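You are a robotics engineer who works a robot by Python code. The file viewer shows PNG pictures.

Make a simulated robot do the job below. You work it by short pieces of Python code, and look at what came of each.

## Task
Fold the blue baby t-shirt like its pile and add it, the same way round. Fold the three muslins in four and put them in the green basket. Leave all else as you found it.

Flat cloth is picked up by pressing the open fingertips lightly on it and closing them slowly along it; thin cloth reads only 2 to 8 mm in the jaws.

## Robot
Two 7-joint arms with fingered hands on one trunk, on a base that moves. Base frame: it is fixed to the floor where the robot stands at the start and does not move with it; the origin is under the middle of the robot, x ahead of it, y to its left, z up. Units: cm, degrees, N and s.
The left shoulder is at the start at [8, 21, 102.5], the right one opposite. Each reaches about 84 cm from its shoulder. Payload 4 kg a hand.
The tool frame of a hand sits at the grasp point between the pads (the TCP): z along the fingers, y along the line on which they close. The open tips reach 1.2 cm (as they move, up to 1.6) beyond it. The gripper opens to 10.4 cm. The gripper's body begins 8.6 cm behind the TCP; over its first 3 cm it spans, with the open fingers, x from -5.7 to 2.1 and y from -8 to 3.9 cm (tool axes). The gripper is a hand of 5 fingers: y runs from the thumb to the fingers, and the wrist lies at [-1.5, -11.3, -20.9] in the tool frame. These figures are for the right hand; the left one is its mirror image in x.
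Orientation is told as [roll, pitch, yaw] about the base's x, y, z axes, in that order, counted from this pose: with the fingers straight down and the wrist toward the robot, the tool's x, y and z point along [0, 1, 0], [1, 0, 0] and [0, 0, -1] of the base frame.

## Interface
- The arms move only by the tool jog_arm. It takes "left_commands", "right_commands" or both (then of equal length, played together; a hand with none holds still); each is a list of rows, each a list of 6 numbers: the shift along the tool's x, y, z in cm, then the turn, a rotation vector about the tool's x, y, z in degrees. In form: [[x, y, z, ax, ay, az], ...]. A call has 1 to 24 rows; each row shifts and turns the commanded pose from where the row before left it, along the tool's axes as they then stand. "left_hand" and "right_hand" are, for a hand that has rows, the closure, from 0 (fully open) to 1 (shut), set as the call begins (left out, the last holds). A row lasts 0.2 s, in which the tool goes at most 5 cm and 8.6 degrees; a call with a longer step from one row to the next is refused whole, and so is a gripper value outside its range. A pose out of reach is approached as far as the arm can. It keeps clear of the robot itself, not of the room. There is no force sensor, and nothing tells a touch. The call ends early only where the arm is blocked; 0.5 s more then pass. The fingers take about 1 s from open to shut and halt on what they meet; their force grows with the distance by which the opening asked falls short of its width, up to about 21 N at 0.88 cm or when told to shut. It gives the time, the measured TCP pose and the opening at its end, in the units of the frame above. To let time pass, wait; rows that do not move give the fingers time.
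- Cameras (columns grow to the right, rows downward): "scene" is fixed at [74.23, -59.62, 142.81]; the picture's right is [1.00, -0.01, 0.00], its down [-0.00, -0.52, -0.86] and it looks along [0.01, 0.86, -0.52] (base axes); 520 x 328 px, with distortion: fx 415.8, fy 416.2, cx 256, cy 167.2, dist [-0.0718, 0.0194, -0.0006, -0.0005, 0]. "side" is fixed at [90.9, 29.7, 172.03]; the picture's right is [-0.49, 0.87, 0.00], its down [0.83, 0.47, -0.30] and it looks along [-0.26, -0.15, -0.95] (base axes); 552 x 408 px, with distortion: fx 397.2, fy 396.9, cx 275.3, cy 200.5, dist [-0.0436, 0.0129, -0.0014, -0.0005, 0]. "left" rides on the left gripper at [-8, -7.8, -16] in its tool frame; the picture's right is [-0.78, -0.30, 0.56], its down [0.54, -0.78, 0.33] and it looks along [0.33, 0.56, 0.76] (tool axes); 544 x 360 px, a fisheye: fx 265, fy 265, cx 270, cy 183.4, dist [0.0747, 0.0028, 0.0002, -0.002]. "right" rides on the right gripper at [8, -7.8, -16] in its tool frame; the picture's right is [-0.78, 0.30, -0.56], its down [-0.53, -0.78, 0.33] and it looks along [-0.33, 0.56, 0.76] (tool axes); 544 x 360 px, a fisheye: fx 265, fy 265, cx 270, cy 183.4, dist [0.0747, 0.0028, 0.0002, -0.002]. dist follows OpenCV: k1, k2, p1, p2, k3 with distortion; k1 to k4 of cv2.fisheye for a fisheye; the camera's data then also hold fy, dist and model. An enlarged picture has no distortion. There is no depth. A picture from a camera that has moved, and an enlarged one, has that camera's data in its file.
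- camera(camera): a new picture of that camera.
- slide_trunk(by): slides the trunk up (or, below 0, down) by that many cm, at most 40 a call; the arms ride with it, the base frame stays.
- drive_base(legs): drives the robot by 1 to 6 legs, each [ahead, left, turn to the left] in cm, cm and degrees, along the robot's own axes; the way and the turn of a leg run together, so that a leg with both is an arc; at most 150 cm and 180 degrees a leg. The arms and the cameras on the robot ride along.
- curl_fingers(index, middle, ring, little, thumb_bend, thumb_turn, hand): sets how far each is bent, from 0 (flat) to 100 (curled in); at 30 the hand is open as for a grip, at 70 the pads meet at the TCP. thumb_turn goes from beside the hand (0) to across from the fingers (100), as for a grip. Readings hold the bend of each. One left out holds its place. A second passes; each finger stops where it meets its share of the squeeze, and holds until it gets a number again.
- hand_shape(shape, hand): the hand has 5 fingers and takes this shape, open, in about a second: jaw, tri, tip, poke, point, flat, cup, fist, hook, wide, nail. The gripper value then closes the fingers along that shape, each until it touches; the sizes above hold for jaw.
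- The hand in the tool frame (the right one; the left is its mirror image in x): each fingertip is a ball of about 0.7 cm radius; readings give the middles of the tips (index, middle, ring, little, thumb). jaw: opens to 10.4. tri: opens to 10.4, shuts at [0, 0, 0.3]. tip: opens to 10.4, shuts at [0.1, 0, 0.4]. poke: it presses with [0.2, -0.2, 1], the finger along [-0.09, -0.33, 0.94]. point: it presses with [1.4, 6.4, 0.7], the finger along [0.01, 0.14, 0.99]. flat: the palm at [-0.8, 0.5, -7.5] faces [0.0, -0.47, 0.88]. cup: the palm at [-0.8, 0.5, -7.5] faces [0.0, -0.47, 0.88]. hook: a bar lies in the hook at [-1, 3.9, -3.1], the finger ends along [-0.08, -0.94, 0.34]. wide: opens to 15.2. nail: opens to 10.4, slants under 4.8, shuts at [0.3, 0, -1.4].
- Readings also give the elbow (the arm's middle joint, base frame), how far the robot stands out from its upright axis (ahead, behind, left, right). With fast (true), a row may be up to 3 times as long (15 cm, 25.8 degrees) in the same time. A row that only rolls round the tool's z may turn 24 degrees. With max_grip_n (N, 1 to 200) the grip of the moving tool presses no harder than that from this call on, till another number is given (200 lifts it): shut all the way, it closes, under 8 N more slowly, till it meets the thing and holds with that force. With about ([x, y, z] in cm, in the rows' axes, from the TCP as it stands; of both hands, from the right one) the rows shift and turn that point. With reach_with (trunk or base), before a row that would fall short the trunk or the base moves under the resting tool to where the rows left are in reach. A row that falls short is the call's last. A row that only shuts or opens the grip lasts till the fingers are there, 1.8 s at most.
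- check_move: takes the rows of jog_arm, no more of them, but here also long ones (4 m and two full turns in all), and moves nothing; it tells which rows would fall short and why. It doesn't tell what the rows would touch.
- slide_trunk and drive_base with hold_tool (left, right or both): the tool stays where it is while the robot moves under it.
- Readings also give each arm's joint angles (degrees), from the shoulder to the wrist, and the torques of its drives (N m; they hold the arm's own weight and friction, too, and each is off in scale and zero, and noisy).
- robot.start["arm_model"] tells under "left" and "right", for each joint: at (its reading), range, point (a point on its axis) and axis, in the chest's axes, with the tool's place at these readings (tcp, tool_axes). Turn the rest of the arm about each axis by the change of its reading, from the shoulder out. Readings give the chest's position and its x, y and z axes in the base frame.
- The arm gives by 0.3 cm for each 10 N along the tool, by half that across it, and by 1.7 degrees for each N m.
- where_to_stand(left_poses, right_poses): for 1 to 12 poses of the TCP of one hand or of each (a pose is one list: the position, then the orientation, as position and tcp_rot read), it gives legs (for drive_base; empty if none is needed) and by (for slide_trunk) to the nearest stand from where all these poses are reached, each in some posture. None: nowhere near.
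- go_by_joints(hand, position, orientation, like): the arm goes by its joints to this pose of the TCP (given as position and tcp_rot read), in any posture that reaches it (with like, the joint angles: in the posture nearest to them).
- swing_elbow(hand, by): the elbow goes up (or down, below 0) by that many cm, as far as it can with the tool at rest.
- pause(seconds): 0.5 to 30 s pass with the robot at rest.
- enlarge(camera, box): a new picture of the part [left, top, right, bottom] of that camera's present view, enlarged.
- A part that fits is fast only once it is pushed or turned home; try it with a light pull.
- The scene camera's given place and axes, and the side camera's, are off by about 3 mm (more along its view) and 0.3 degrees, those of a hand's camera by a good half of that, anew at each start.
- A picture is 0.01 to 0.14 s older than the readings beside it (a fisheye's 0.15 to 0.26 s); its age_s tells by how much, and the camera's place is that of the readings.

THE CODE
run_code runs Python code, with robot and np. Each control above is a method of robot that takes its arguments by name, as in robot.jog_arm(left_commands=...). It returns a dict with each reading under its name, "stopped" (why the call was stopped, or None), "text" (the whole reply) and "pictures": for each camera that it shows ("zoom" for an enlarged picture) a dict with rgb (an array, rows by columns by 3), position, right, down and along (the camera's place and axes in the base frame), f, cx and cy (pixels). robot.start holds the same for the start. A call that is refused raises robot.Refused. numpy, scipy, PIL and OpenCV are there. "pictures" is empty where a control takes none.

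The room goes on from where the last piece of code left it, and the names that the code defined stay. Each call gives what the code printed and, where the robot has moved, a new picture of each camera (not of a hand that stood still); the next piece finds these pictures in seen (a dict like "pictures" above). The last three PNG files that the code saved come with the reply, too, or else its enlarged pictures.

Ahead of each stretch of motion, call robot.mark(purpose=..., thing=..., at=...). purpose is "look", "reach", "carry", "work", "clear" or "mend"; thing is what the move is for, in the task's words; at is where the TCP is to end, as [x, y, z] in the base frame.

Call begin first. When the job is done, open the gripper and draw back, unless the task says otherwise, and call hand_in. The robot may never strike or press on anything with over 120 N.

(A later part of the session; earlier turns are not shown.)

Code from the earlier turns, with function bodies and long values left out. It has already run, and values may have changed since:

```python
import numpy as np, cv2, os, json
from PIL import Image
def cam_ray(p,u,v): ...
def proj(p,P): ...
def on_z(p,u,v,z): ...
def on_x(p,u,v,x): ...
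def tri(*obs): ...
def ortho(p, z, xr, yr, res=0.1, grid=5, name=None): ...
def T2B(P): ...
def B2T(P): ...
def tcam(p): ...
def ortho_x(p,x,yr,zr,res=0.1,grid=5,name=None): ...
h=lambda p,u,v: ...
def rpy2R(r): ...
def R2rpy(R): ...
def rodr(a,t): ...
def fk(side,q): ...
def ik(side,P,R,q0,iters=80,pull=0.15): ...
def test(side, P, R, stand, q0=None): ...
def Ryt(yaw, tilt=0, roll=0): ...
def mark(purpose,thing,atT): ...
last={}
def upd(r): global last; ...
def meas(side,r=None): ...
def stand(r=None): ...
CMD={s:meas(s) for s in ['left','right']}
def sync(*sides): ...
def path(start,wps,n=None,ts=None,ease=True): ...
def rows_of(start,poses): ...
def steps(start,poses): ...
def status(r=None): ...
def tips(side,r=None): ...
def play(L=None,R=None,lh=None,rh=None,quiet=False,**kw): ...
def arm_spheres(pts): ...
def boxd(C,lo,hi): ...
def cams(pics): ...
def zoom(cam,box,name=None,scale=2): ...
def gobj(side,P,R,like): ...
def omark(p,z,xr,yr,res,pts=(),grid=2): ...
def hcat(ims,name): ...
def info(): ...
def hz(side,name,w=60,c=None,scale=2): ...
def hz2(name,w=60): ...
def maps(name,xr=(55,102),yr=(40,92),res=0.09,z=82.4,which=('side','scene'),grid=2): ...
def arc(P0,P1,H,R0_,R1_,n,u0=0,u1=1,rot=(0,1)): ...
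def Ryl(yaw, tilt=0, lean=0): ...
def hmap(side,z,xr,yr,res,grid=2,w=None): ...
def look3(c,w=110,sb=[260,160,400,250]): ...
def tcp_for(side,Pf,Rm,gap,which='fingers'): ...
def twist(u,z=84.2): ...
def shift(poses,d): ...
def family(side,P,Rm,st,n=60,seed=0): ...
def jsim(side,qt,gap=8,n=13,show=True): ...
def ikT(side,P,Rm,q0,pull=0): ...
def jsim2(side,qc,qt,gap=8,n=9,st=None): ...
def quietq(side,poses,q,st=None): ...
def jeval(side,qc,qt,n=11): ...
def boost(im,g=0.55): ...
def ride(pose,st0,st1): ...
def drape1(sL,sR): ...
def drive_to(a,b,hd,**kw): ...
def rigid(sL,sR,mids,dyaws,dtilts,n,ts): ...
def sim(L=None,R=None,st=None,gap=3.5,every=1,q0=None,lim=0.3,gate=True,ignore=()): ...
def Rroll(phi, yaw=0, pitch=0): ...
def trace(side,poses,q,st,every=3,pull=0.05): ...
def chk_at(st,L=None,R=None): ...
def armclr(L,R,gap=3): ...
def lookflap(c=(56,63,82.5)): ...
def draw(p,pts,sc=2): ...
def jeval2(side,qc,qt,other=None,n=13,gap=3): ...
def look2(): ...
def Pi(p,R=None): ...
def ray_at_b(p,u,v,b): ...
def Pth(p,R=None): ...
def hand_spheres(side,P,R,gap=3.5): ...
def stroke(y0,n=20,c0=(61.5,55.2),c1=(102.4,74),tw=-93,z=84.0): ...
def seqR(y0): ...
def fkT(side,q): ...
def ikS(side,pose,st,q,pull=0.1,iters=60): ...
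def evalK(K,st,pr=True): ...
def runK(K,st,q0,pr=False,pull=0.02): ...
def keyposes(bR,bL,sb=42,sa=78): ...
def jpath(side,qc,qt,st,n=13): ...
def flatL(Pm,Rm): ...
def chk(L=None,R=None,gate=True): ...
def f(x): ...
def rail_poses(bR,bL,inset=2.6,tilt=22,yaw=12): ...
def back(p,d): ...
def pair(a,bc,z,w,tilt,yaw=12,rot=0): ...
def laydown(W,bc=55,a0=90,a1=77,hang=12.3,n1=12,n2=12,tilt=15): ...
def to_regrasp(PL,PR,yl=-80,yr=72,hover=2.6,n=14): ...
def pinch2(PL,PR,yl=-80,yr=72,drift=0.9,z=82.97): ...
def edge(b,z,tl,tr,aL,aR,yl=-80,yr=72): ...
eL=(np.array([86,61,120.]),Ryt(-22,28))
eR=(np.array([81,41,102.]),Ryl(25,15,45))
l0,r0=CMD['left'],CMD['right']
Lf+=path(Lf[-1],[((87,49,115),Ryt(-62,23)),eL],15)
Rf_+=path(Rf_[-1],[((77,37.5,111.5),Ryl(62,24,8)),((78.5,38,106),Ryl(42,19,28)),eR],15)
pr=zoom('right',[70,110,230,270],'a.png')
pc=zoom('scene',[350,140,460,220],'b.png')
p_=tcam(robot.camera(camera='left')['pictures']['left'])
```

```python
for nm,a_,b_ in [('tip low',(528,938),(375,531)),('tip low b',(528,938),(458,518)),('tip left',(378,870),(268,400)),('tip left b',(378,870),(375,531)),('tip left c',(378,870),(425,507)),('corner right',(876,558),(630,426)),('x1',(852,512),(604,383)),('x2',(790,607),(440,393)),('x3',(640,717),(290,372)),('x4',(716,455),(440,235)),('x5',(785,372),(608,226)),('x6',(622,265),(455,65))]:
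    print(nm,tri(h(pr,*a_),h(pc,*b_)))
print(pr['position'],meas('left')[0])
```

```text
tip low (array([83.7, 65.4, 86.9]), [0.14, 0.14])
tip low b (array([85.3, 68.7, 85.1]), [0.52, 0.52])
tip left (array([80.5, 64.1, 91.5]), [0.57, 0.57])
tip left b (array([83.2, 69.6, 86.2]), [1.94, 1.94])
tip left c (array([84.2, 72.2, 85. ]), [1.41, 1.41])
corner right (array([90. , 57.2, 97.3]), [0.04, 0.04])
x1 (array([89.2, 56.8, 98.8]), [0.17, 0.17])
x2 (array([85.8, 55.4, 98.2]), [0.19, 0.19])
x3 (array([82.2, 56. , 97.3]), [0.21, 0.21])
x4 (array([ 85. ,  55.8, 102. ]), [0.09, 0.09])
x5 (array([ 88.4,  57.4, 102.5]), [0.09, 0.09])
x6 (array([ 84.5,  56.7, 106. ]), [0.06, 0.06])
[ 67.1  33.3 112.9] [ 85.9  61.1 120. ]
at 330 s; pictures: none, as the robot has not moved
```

```python
l0,r0=CMD['left'],CMD['right']
RL=Ryt(-26,22)
A_=path(l0,[((86,52,120),Ryt(-24,26)),((85,43.5,117),RL)],9)
B_=path(A_[-1],[((84.5,45,114.5),RL),((83,50,110),RL),((80.5,58,102),Ryt(-28,18)),((78,66,95),Ryt(-30,15))],14)
Lg=A_+B_
Rg=path(r0,[((77,33,101),Ryl(42,14,22)),((76,30,99),Ryt(58,10))],9); Rg+= [Rg[-1]]*6; Rg+=path(Rg[-1],[((78,38,94),Ryt(60,5))],8)
print(steps(CMD['left'],Lg),steps(CMD['right'],Rg),armclr(Lg,Rg,3))
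sim(Lg,Rg,gap=3); chk(Lg,Rg)
q=trace('right',Rg,np.array(last['right_joint angles']),stand(),4,pull=0.01)
q=trace('left',Lg,np.array(last['left_joint angles']),stand(),4,pull=0.01)
```

```text
(np.float64(2.96), np.float64(1.22)) (np.float64(2.37), np.float64(8.28)) [23.1, 23.0, 22.7, 22.0, 20.9, 19.5, 18.1, 16.2, 14.8, 14.7, 14.9, 15.4, 16.2, 16.8, 17.7, 18.3, 18.8, 19.0, 19.2, 19.4, 19.6, 19.8, 20.0]
{'left margin': (19.9, 22), 'right basket': (4.3, 22)} {'left': array([ 87.,  62., -98., 101.,  79., -38., -23.]), 'right': array([ 33.,  50., -77.,  92.,  58., -60., -12.])}
every row is in reach
   r 0 [ 80.2  39.5 101.9] q [ 50.  20. -71. 102.  51. -36.   8.] mg 45 err 0.0 elb [42.  8. 98.] wr [ 67.  21. 109.]
   r 4 [ 76.8  32.3 100.8] q [ 62.  34. -77. 108.  64. -54. -14.] mg 39 err 0.0 elb [ 43.   2. 101.] wr [ 67.  15. 114.]
   r 8 [76. 30. 99.] q [ 53.  49. -76. 104.  66. -65. -19.] mg 43 err 0.0 elb [ 49.  -2. 106.] wr [ 69.  17. 118.]
   r 12 [76. 30. 99.] q [ 53.  49. -76. 104.  66. -65. -19.] mg 43 err 0.0 elb [ 49.  -2. 106.] wr [ 69.  17. 118.]
   r 16 [76.4 31.6 98. ] q [ 49.  49. -77. 102.  64. -64. -18.] mg 45 err 0.0 elb [ 50.  -1. 106.] wr [ 70.  18. 117.]
   r 20 [77.6 36.4 95. ] q [ 38.  50. -77.  95.  59. -61. -13.] mg 52 err 0.0 elb [ 54.   2. 107.] wr [ 72.  24. 115.]
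   r 22 [78. 38. 94.] q [ 34.  51. -77.  92.  58. -60. -12.] mg 55 err 0.0 elb [ 55.   3. 107.] wr [ 73.  26. 114.]
   l 0 [ 86.   59.7 120. ] q [ 68.  90. -75. 104.  75. -42.  21.] mg 34 err 0.0 elb [ 46.  87. 126.] wr [ 68.  69. 133.]
   l 4 [ 86.   50.7 119.9] q [ 54.  94. -76. 105.  64. -48.  38.] mg 30 err 0.0 elb [ 53.  84. 128.] wr [ 69.  60. 134.]
   l 8 [ 85.   43.5 117. ] q [ 42.  94. -80. 105.  56. -54.  49.] mg 30 err 0.0 elb [ 58.  80. 128.] wr [ 69.  53. 132.]
   l 12 [ 83.5  48.4 111.4] q [ 53.  85. -86. 111.  50. -47.  45.] mg 36 err 0.0 elb [ 53.  84. 124.] wr [ 68.  58. 127.]
   l 16 [ 81.   56.4 103.6] q [ 69.  81. -99. 111.  56. -32.  29.] mg 36 err 0.0 elb [ 45.  87. 122.] wr [ 66.  66. 120.]
   l 20 [78.7 63.7 96.9] q [  76.   88. -116.  104.   80.  -13.    2.] mg 31 err 0.0 elb [ 42.  88. 126.] wr [ 65.  73. 114.]
   l 22 [78. 66. 95.] q [  79.   85. -117.  101.   98.  -14.  -21.] mg 28 err 0.0 elb [ 41.  89. 125.] wr [ 65.  75. 112.]
at 330 s; pictures: scene, side
```

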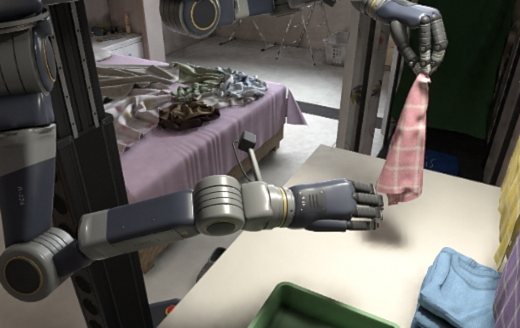

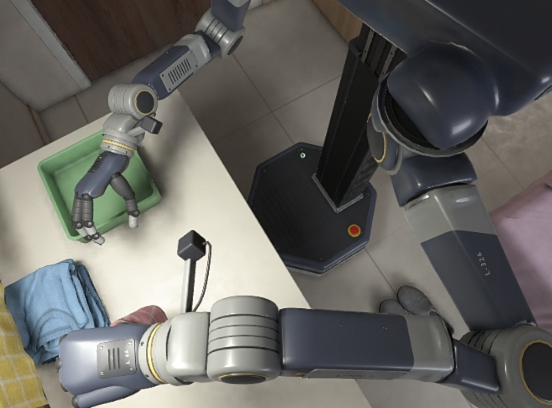

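```python
mark('mend','pink muslin',Lg[-1][0])
upd(robot.swing_elbow(hand='left',by=-16)); status()
q=trace('left',Lg,np.array(last['left_joint angles']),stand(),4,pull=0.01)
sim(Lg,Rg,gap=3); chk(Lg,Rg)
play(Lg,Rg,rh=0.72)
pc=zoom('scene',[300,160,460,310],'a.png'); ps=zoom('side',[60,230,260,400],'b.png'); pr=zoom('right',[120,0,380,260],'c.png')
```

```text
t 331.7 stopped None stand [ 29.1  38.    0.1 126. ]
 left: P [ 85.95  61.07 120.02] rpy [ -0.1 -28.1 -22. ] err [-0.05  0.07  0.02] 0.1 gap 0.0 q [ 50.  60. -39. 104.  57. -75.   2.] elb [ 51.9  78.7 109.5]
 right: P [ 81.05  41.01 101.83] rpy [ 46.3 -28.2   7.1] err [ 0.05  0.01 -0.17] 0.3 gap 5.19 q [ 44.  20. -68. 101.  47. -32.  14.] elb [42.2  9.3 97.3]
   l 0 [ 86.   59.7 120. ] q [ 48.  60. -40. 104.  55. -75.   3.] mg 40 err 0.0 elb [ 52.  79. 110.] wr [ 68.  69. 133.]
   l 4 [ 86.   50.7 119.9] q [ 37.  64. -45. 105.  47. -77.  16.] mg 38 err 0.0 elb [ 57.  76. 112.] wr [ 69.  60. 134.]
   l 8 [ 85.   43.5 117. ] q [ 28.  64. -51. 105.  40. -78.  25.] mg 37 err 0.0 elb [ 59.  73. 112.] wr [ 69.  53. 132.]
   l 12 [ 83.5  48.4 111.4] q [ 41.  52. -56. 111.  40. -72.  16.] mg 36 err 0.0 elb [ 53.  75. 107.] wr [ 68.  58. 127.]
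   l 16 [ 81.   56.4 103.6] q [ 61.  38. -62. 110.  48. -68.  -7.] mg 37 err 0.0 elb [ 44.  75. 102.] wr [ 66.  66. 120.]
   l 20 [78.7 63.7 96.9] q [ 77.  31. -66. 104.  57. -68. -30.] mg 30 err 0.0 elb [ 38.  74. 100.] wr [ 65.  73. 114.]
   l 22 [78. 66. 95.] q [ 81.  30. -66. 101.  60. -68. -36.] mg 26 err 0.0 elb [ 37.  73. 100.] wr [ 65.  75. 112.]
{'left margin': (22.0, 22), 'right basket': (4.3, 22)} {'left': array([ 85.,  37., -75., 101.,  64., -62., -33.]), 'right': array([ 33.,  50., -76.,  92.,  58., -60., -12.])}
every row is in reach
t 337.2 stopped None stand [ 29.1  38.    0.1 126. ]
 left: P [77.99 66.09 95.06] rpy [ -0.1 -15.2 -29.6] err [-0.01  0.09  0.06] 0.4 gap 0.0 q [ 80.  29. -63. 102.  59. -70. -37.] elb [37.4 72.4 99.5]
 right: P [78.14 38.02 93.79] rpy [-0.1 -5.2 59.9] err [ 0.14  0.02 -0.21] 0.2 gap 2.59 q [ 34.  51. -78.  92.  58. -59. -11.] elb [ 54.9   2.4 106.8]
at 338 s; pictures: scene, right, left, side, a.png, b.png, c.png
```

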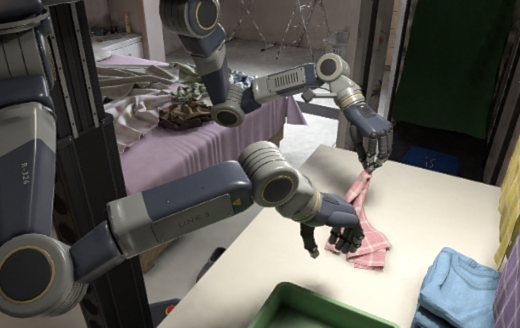

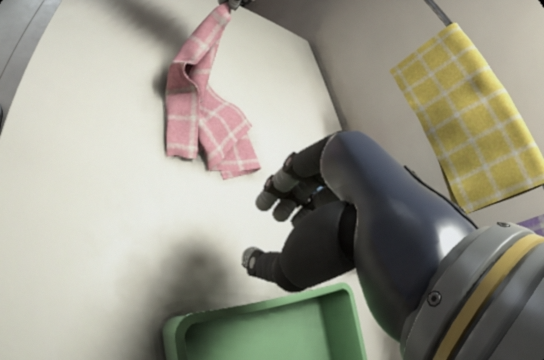

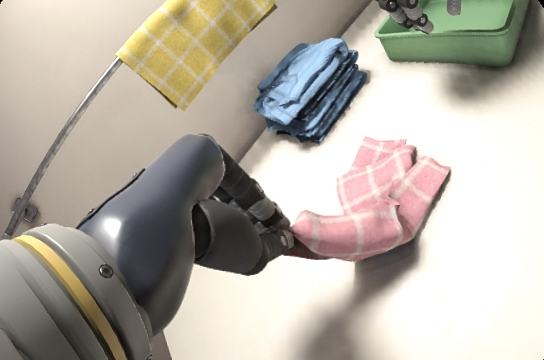

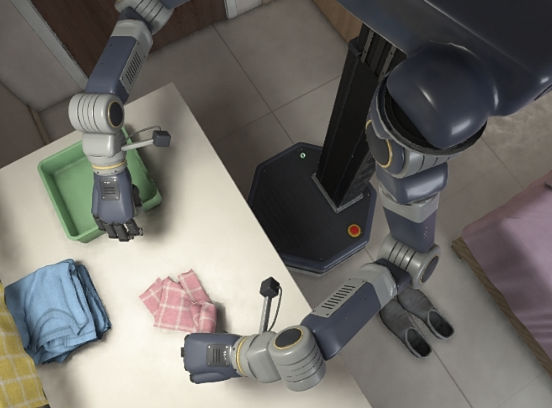

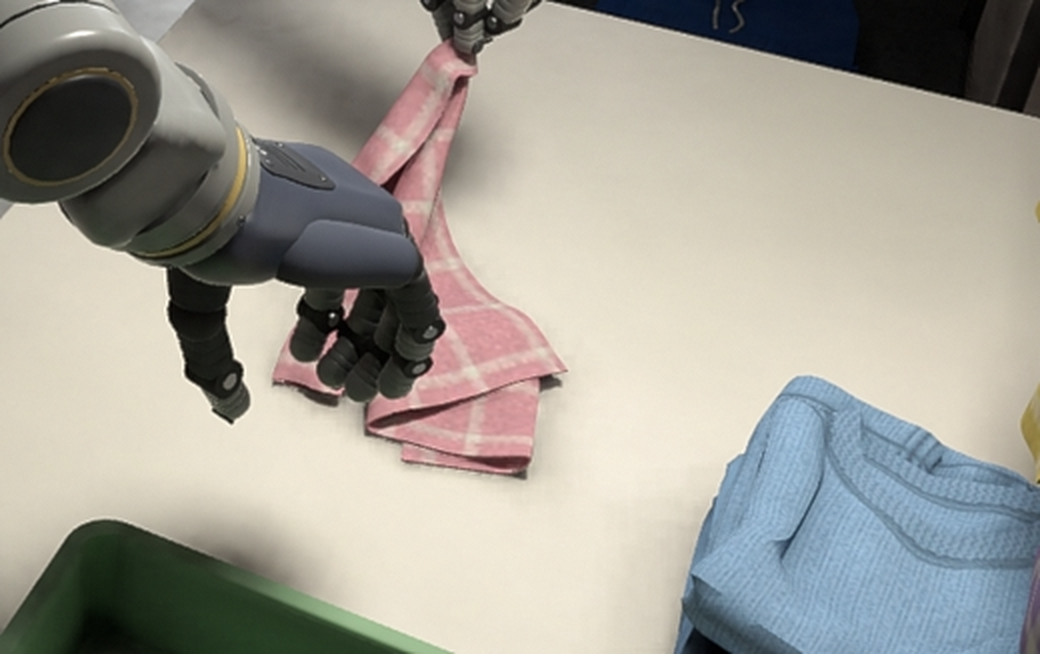

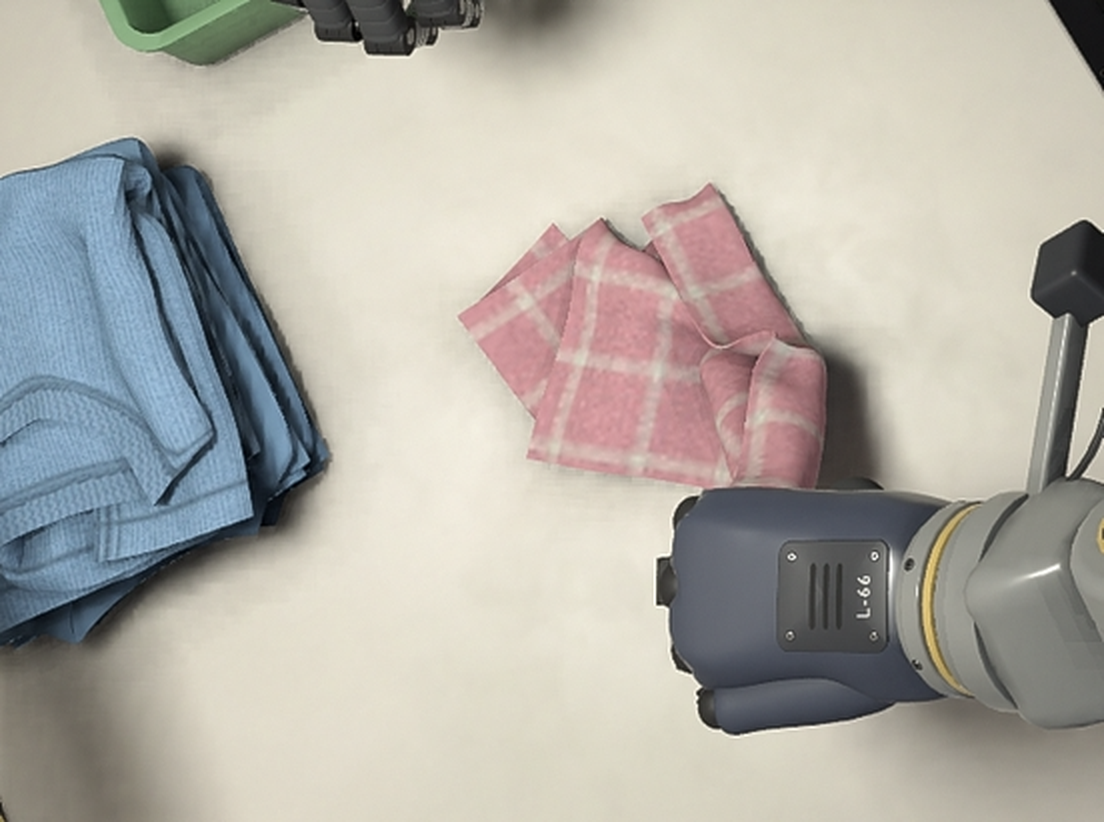

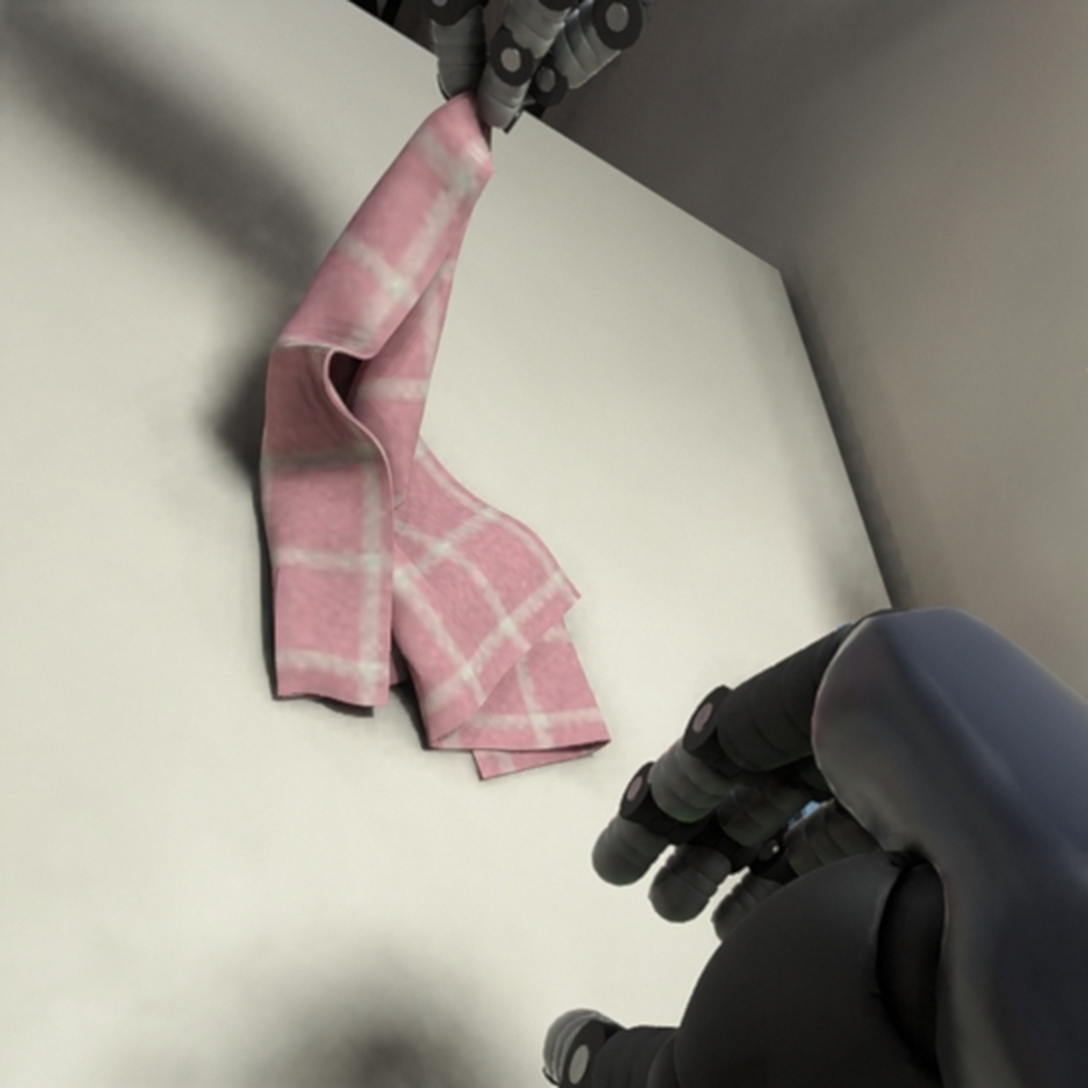

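```python
ps=zoom('side',[150,255,215,315]); pl=zoom('left',[375,130,465,220],'b.png'); pr=zoom('right',[155,115,225,185],'c.png')
Image.fromarray(ortho(ps,82.8,(72,90),(44,60),0.02,1)).save('a.png')
```

```text
at 338 s; pictures: b.png, c.png, a.png
```

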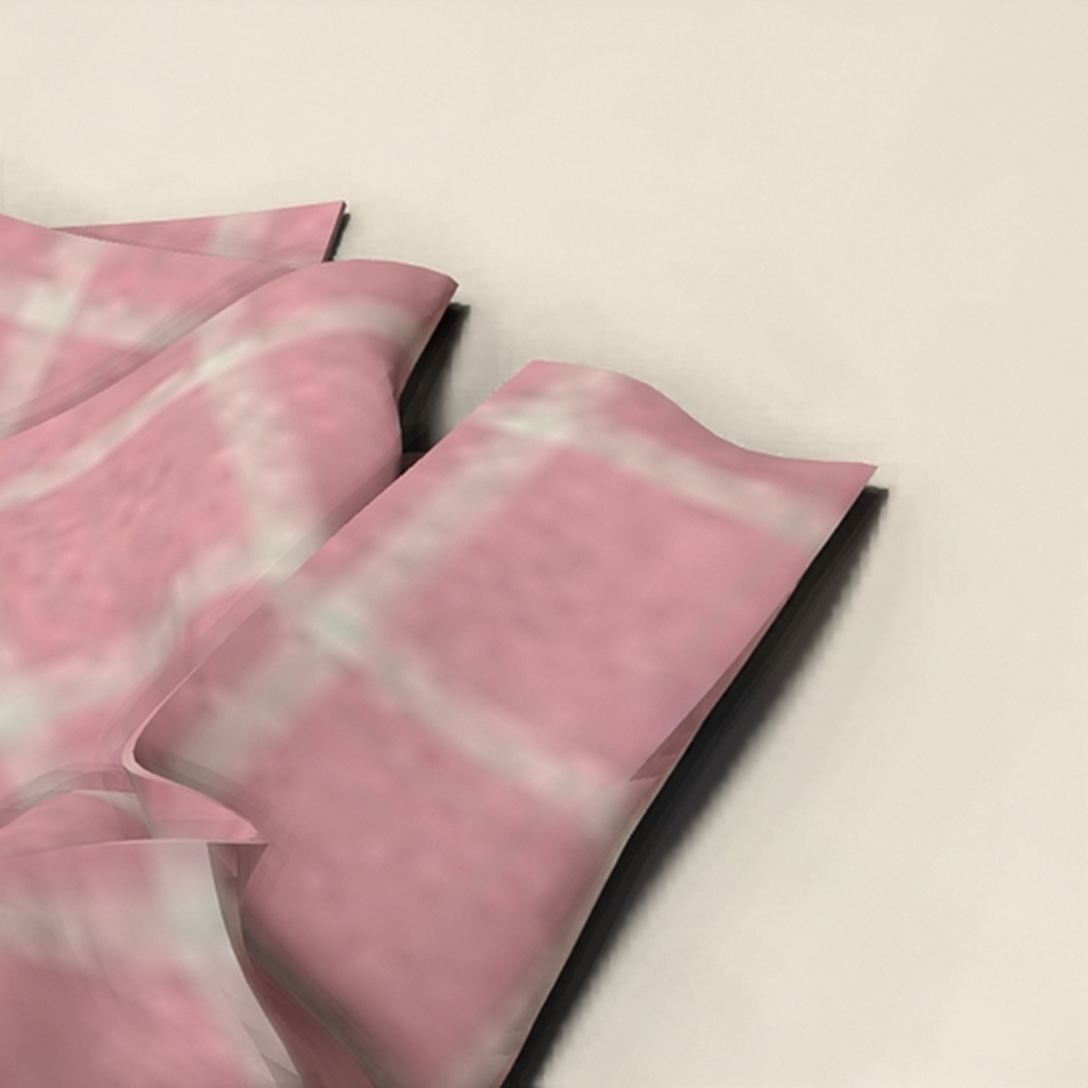

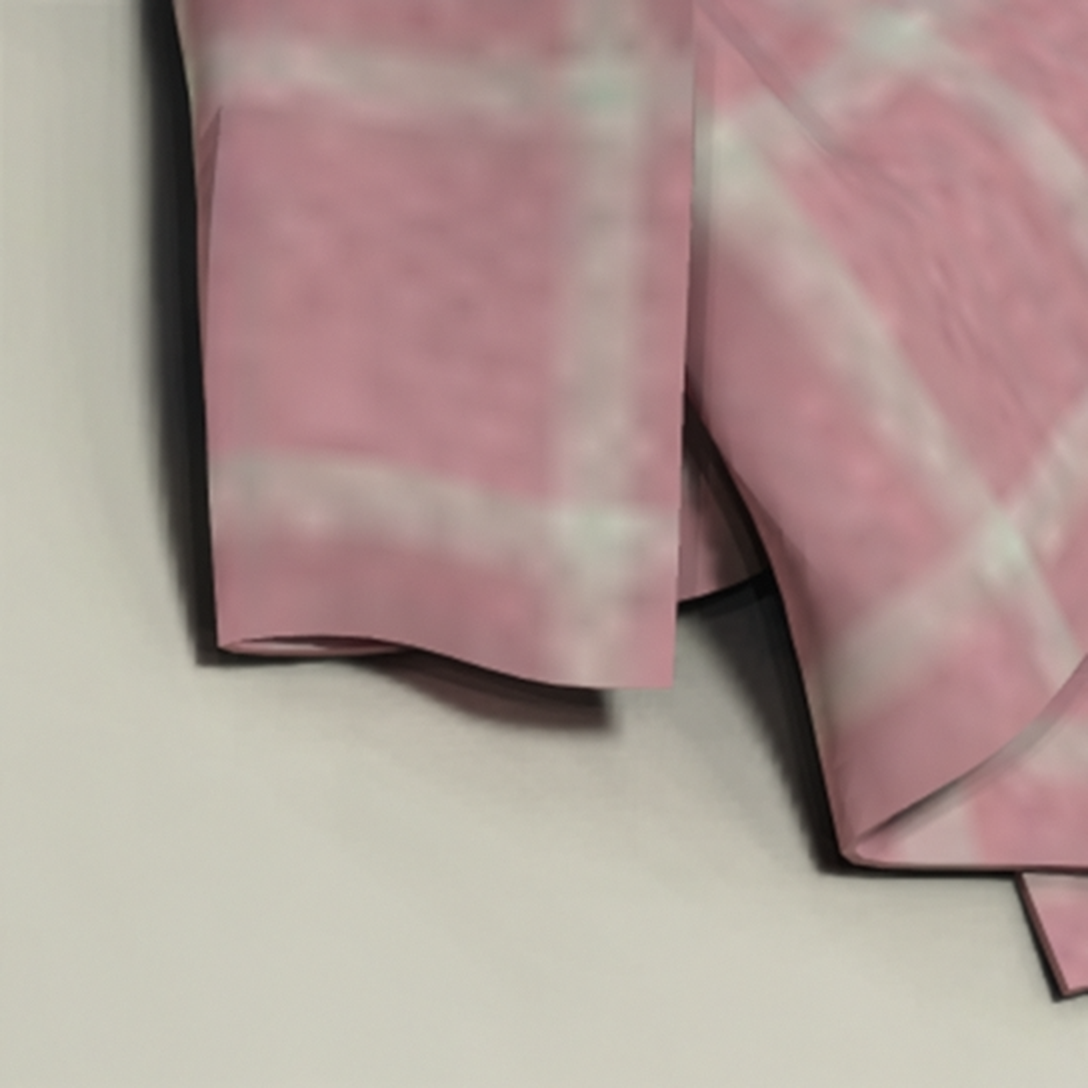

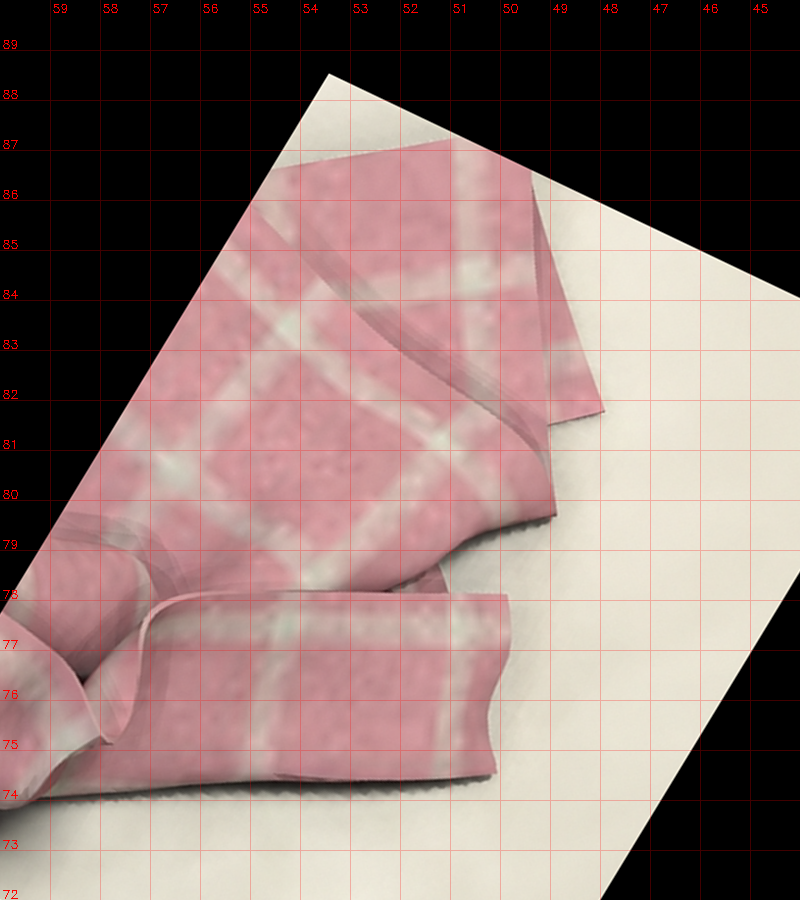

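```python
uvB=proj(ps,np.array([[78.1,49.88,82.8],[74.55,50.1,82.8],[77.55,50.85,82.8],[77.6,54.3,82.8]]))
for nm,a_,b_,k in [('B',(672,686),(534,360),0),('fold end',(220,648),(878,466),1),('x',(598,532),(535,425),2),('x2',(606,95),(338,630),3)]:
    print(nm,tri(h(pr,*a_),h(pl,*b_),(ps,*uvB[k])))
print('edge dip',tri(h(pr,330,636),(ps,*proj(ps,np.array([[75.6,50.25,82.8]]))[0])),'under edge',on_z(*h(pr,680,602),82.25).round(1),on_z(*h(pr,400,648),82.25).round(1))
```

```text
B (array([78.1, 50. , 83.1]), [0.12, 0.15, 0.05])
fold end (array([74.6, 50. , 82.6]), [0.15, 0.19, 0.04])
x (array([77.4, 51.1, 83.6]), [0.17, 0.13, 0.06])
x2 (array([77.3, 54.6, 84.7]), [0.16, 0.1, 0.06])
edge dip (array([75.5, 50.2, 82.6]), [0.15, 0.15]) under edge [78.5 51.3 82.2] [76.  50.4 82.2]
at 338 s; pictures: none, as the robot has not moved
```

```python
Rq=Ryt(85,0); pB=np.array([76.95,51.7,83.25])
R=path(CMD['right'],[(pB+[0,-2.2,4.5],Ryt(81,1)),(pB+[0,-0.2,1.5],Rq),(pB,Rq)],11)
R2=[(pB+[0.05*u,1.2*u,-0.1*u],Rq) for u in (0.15,0.4,0.65,0.85,1,1)]
sim(R=R+R2,gap=2.8); chk(R=R+R2)
mark('mend','pink muslin',R2[-1][0])
play(R=R,rh=0.72,quiet=True); pl=zoom('left',[345,110,485,250],'a.png'); print(tips('right').round(1).tolist())
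play(R=R2,rh=1.0,max_grip_n=7); info()
pl=zoom('left',[345,110,485,250],'b.png'); pr=hz('right','c.png',75)
```

```text
{'right table': (3.3, 16), 'right basket': (4.9, 0), 'arms': (7.6, 15)} {'left': array([ 66.,  21., -44., 101.,  53., -77., -43.]), 'right': array([ -5.,  53., -69.,  51.,  74., -51., -43.])}
every row is in reach
[[76.6, 54.0, 83.1], [78.3, 53.9, 83.0], [80.0, 53.9, 83.5], [81.5, 54.0, 84.6], [76.9, 49.8, 83.1]]
t 342.6 stopped None stand [ 29.   38.1   0.1 126.2]
 left: P [78.03 66.14 95.23] rpy [ -0.  -15.1 -29.6] err [0.03 0.14 0.23] 0.4 gap 0.0 q [ 80.  28. -64. 102.  58. -70. -37.] elb [37.3 72.6 99.4]
 right: P [77.14 53.04 83.49] rpy [-0.2 -0.3 85.1] err [0.14 0.14 0.34] 0.4 gap 0.0 q [ -4.  54. -72.  52.  76. -50. -43.] elb [ 60.9  16.5 108.3]
left tips [[78.33 65.66 94.87] [78.65 66.96 94.99] [79.36 68.56 95.16] [77.43 66.65 94.68]] bend [67.0, 72.0, 72.0, 72.0, 70.0, 100.0] tq [0.39, 7.23, 3.51, 5.0, 0.44, 1.07, 0.05]
right tips [[76.54 53.24 83.09] [78.26 53.24 83.14] [79.94 52.8  83.56] [77.19 52.42 83.11]] bend [70.0, 71.0, 72.0, 72.0, 70.0, 100.0] tq [-0.73, 8.81, 1.47, 1.94, -0.13, 0.18, 0.0]
at 343 s; pictures: scene, right, side, a.png, b.png, c.png
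```

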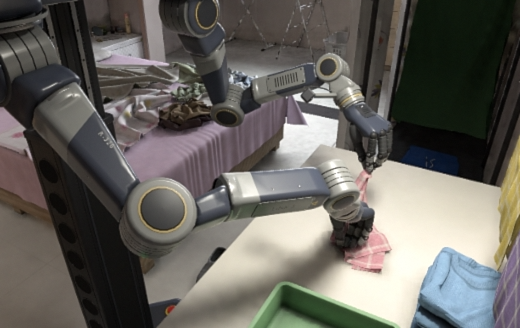

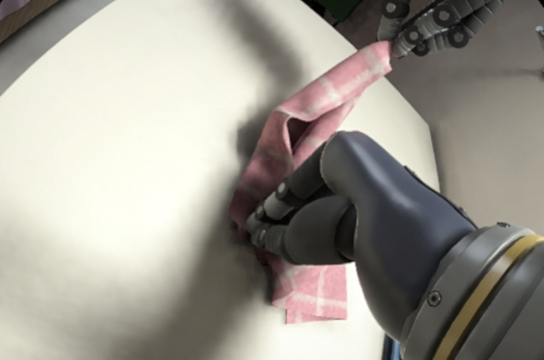

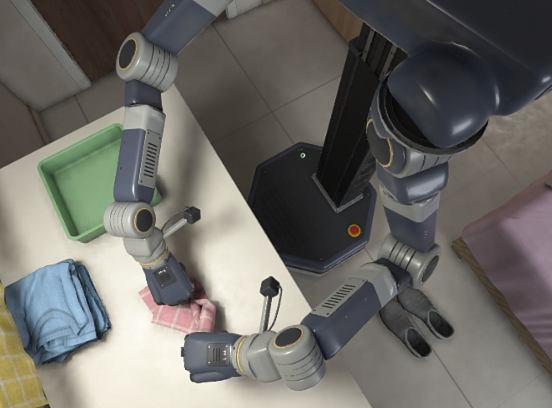

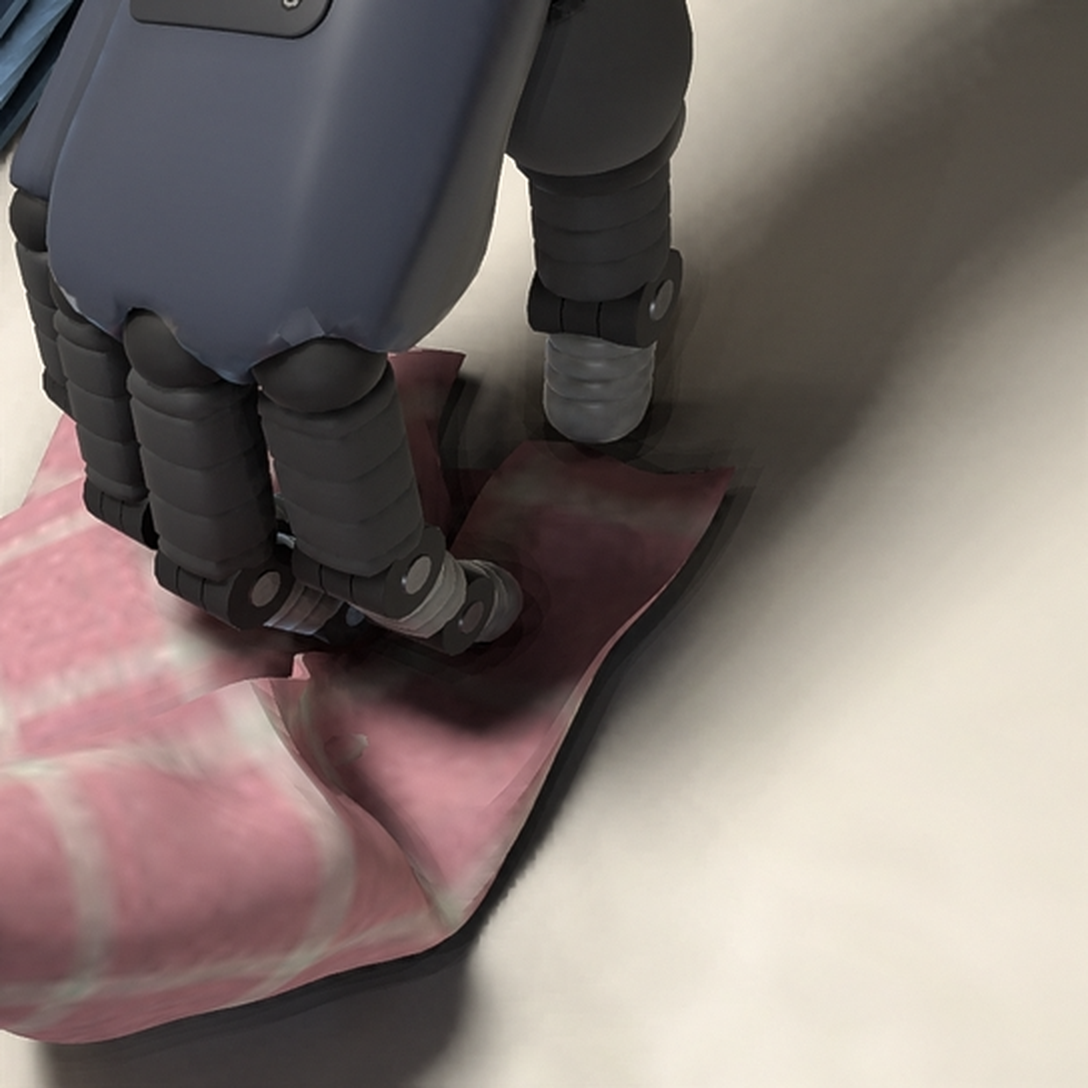

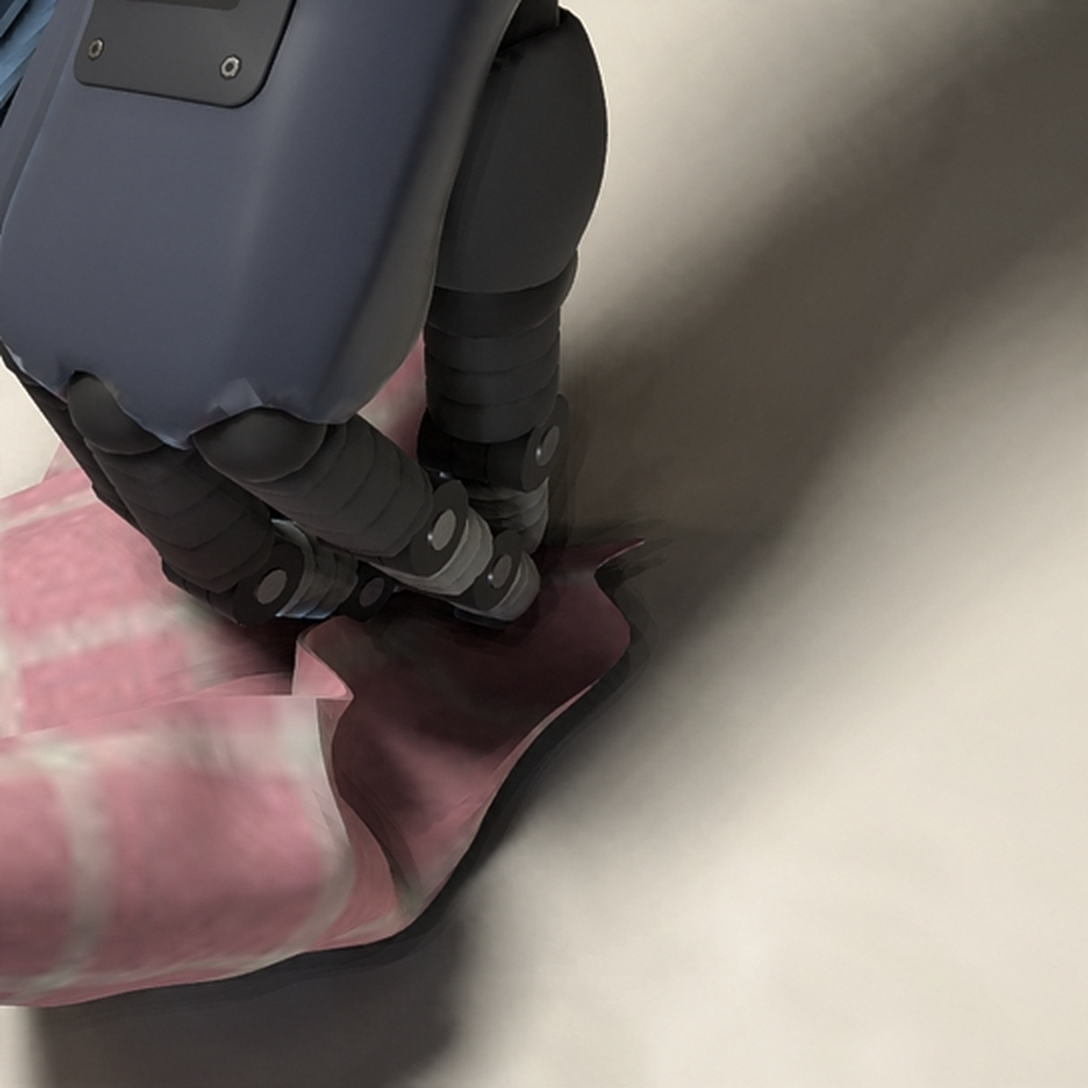

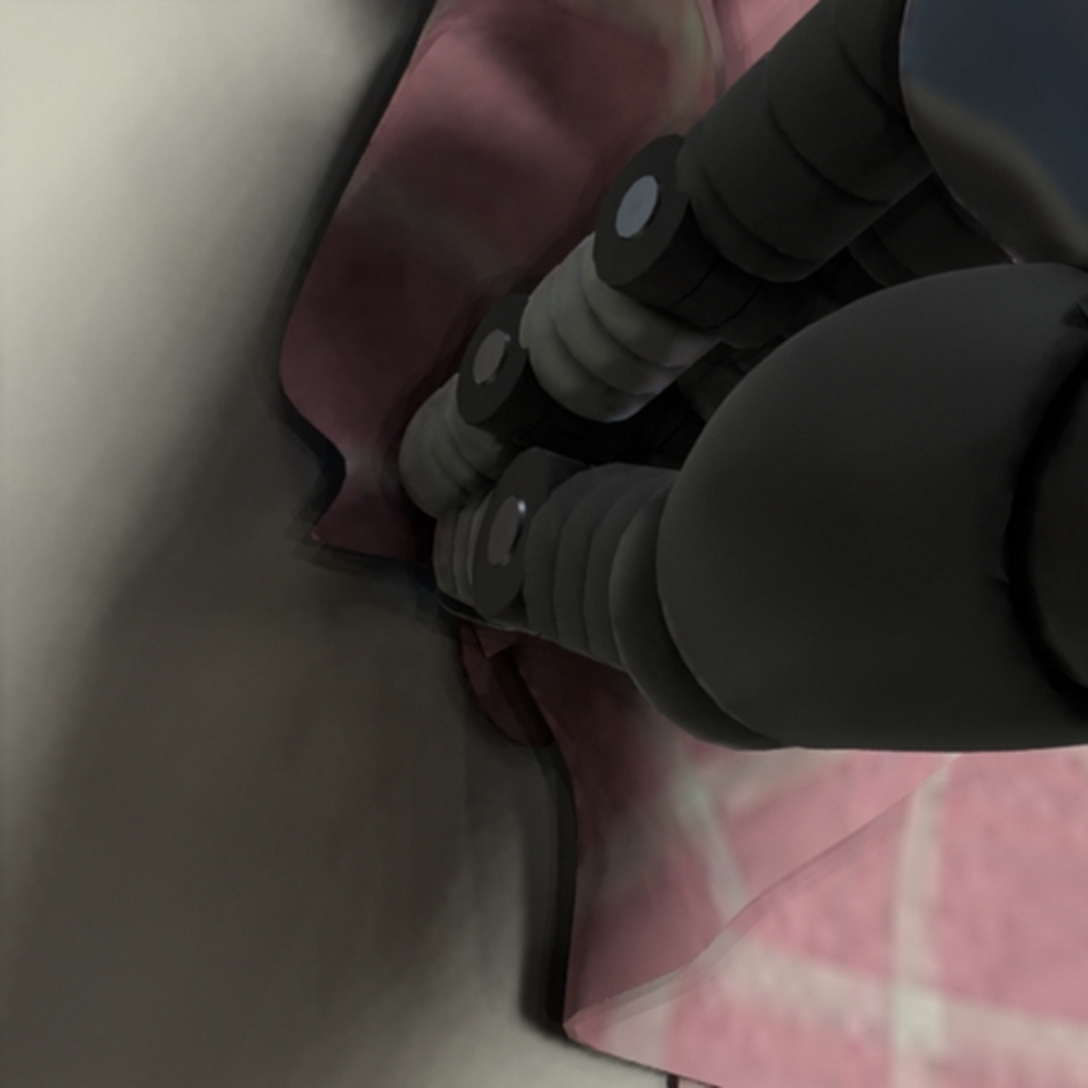

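```python
p0=CMD['right']
R=path(p0,[(p0[0]+[0,-0.5,5.0],Ryt(82,3))],5)
mark('mend','pink muslin',R[-1][0])
play(R=R,rh=1.0,lh=None,max_grip_n=14)
pl=zoom('left',[345,100,495,250],'a.png'); pr=hz('right','b.png',90); pc=zoom('scene',[300,180,430,290],'c.png')
```

```text
t 345.0 stopped None stand [ 29.1  38.    0.1 126.1]
 left: P [77.89 66.03 95.13] rpy [ -0.1 -15.1 -29.6] err [-0.11  0.03  0.13] 0.4 gap 0.0 q [ 80.  28. -64. 102.  58. -70. -37.] elb [37.4 72.6 99.1]
 right: P [77.09 52.44 87.9 ] rpy [-0.2 -2.9 82.1] err [ 0.09  0.04 -0.25] 0.2 gap 0.0 q [  2.  56. -74.  63.  73. -52. -34.] elb [ 61.   14.  108.7]
at 346 s; pictures: scene, right, side, a.png, b.png, c.png
```

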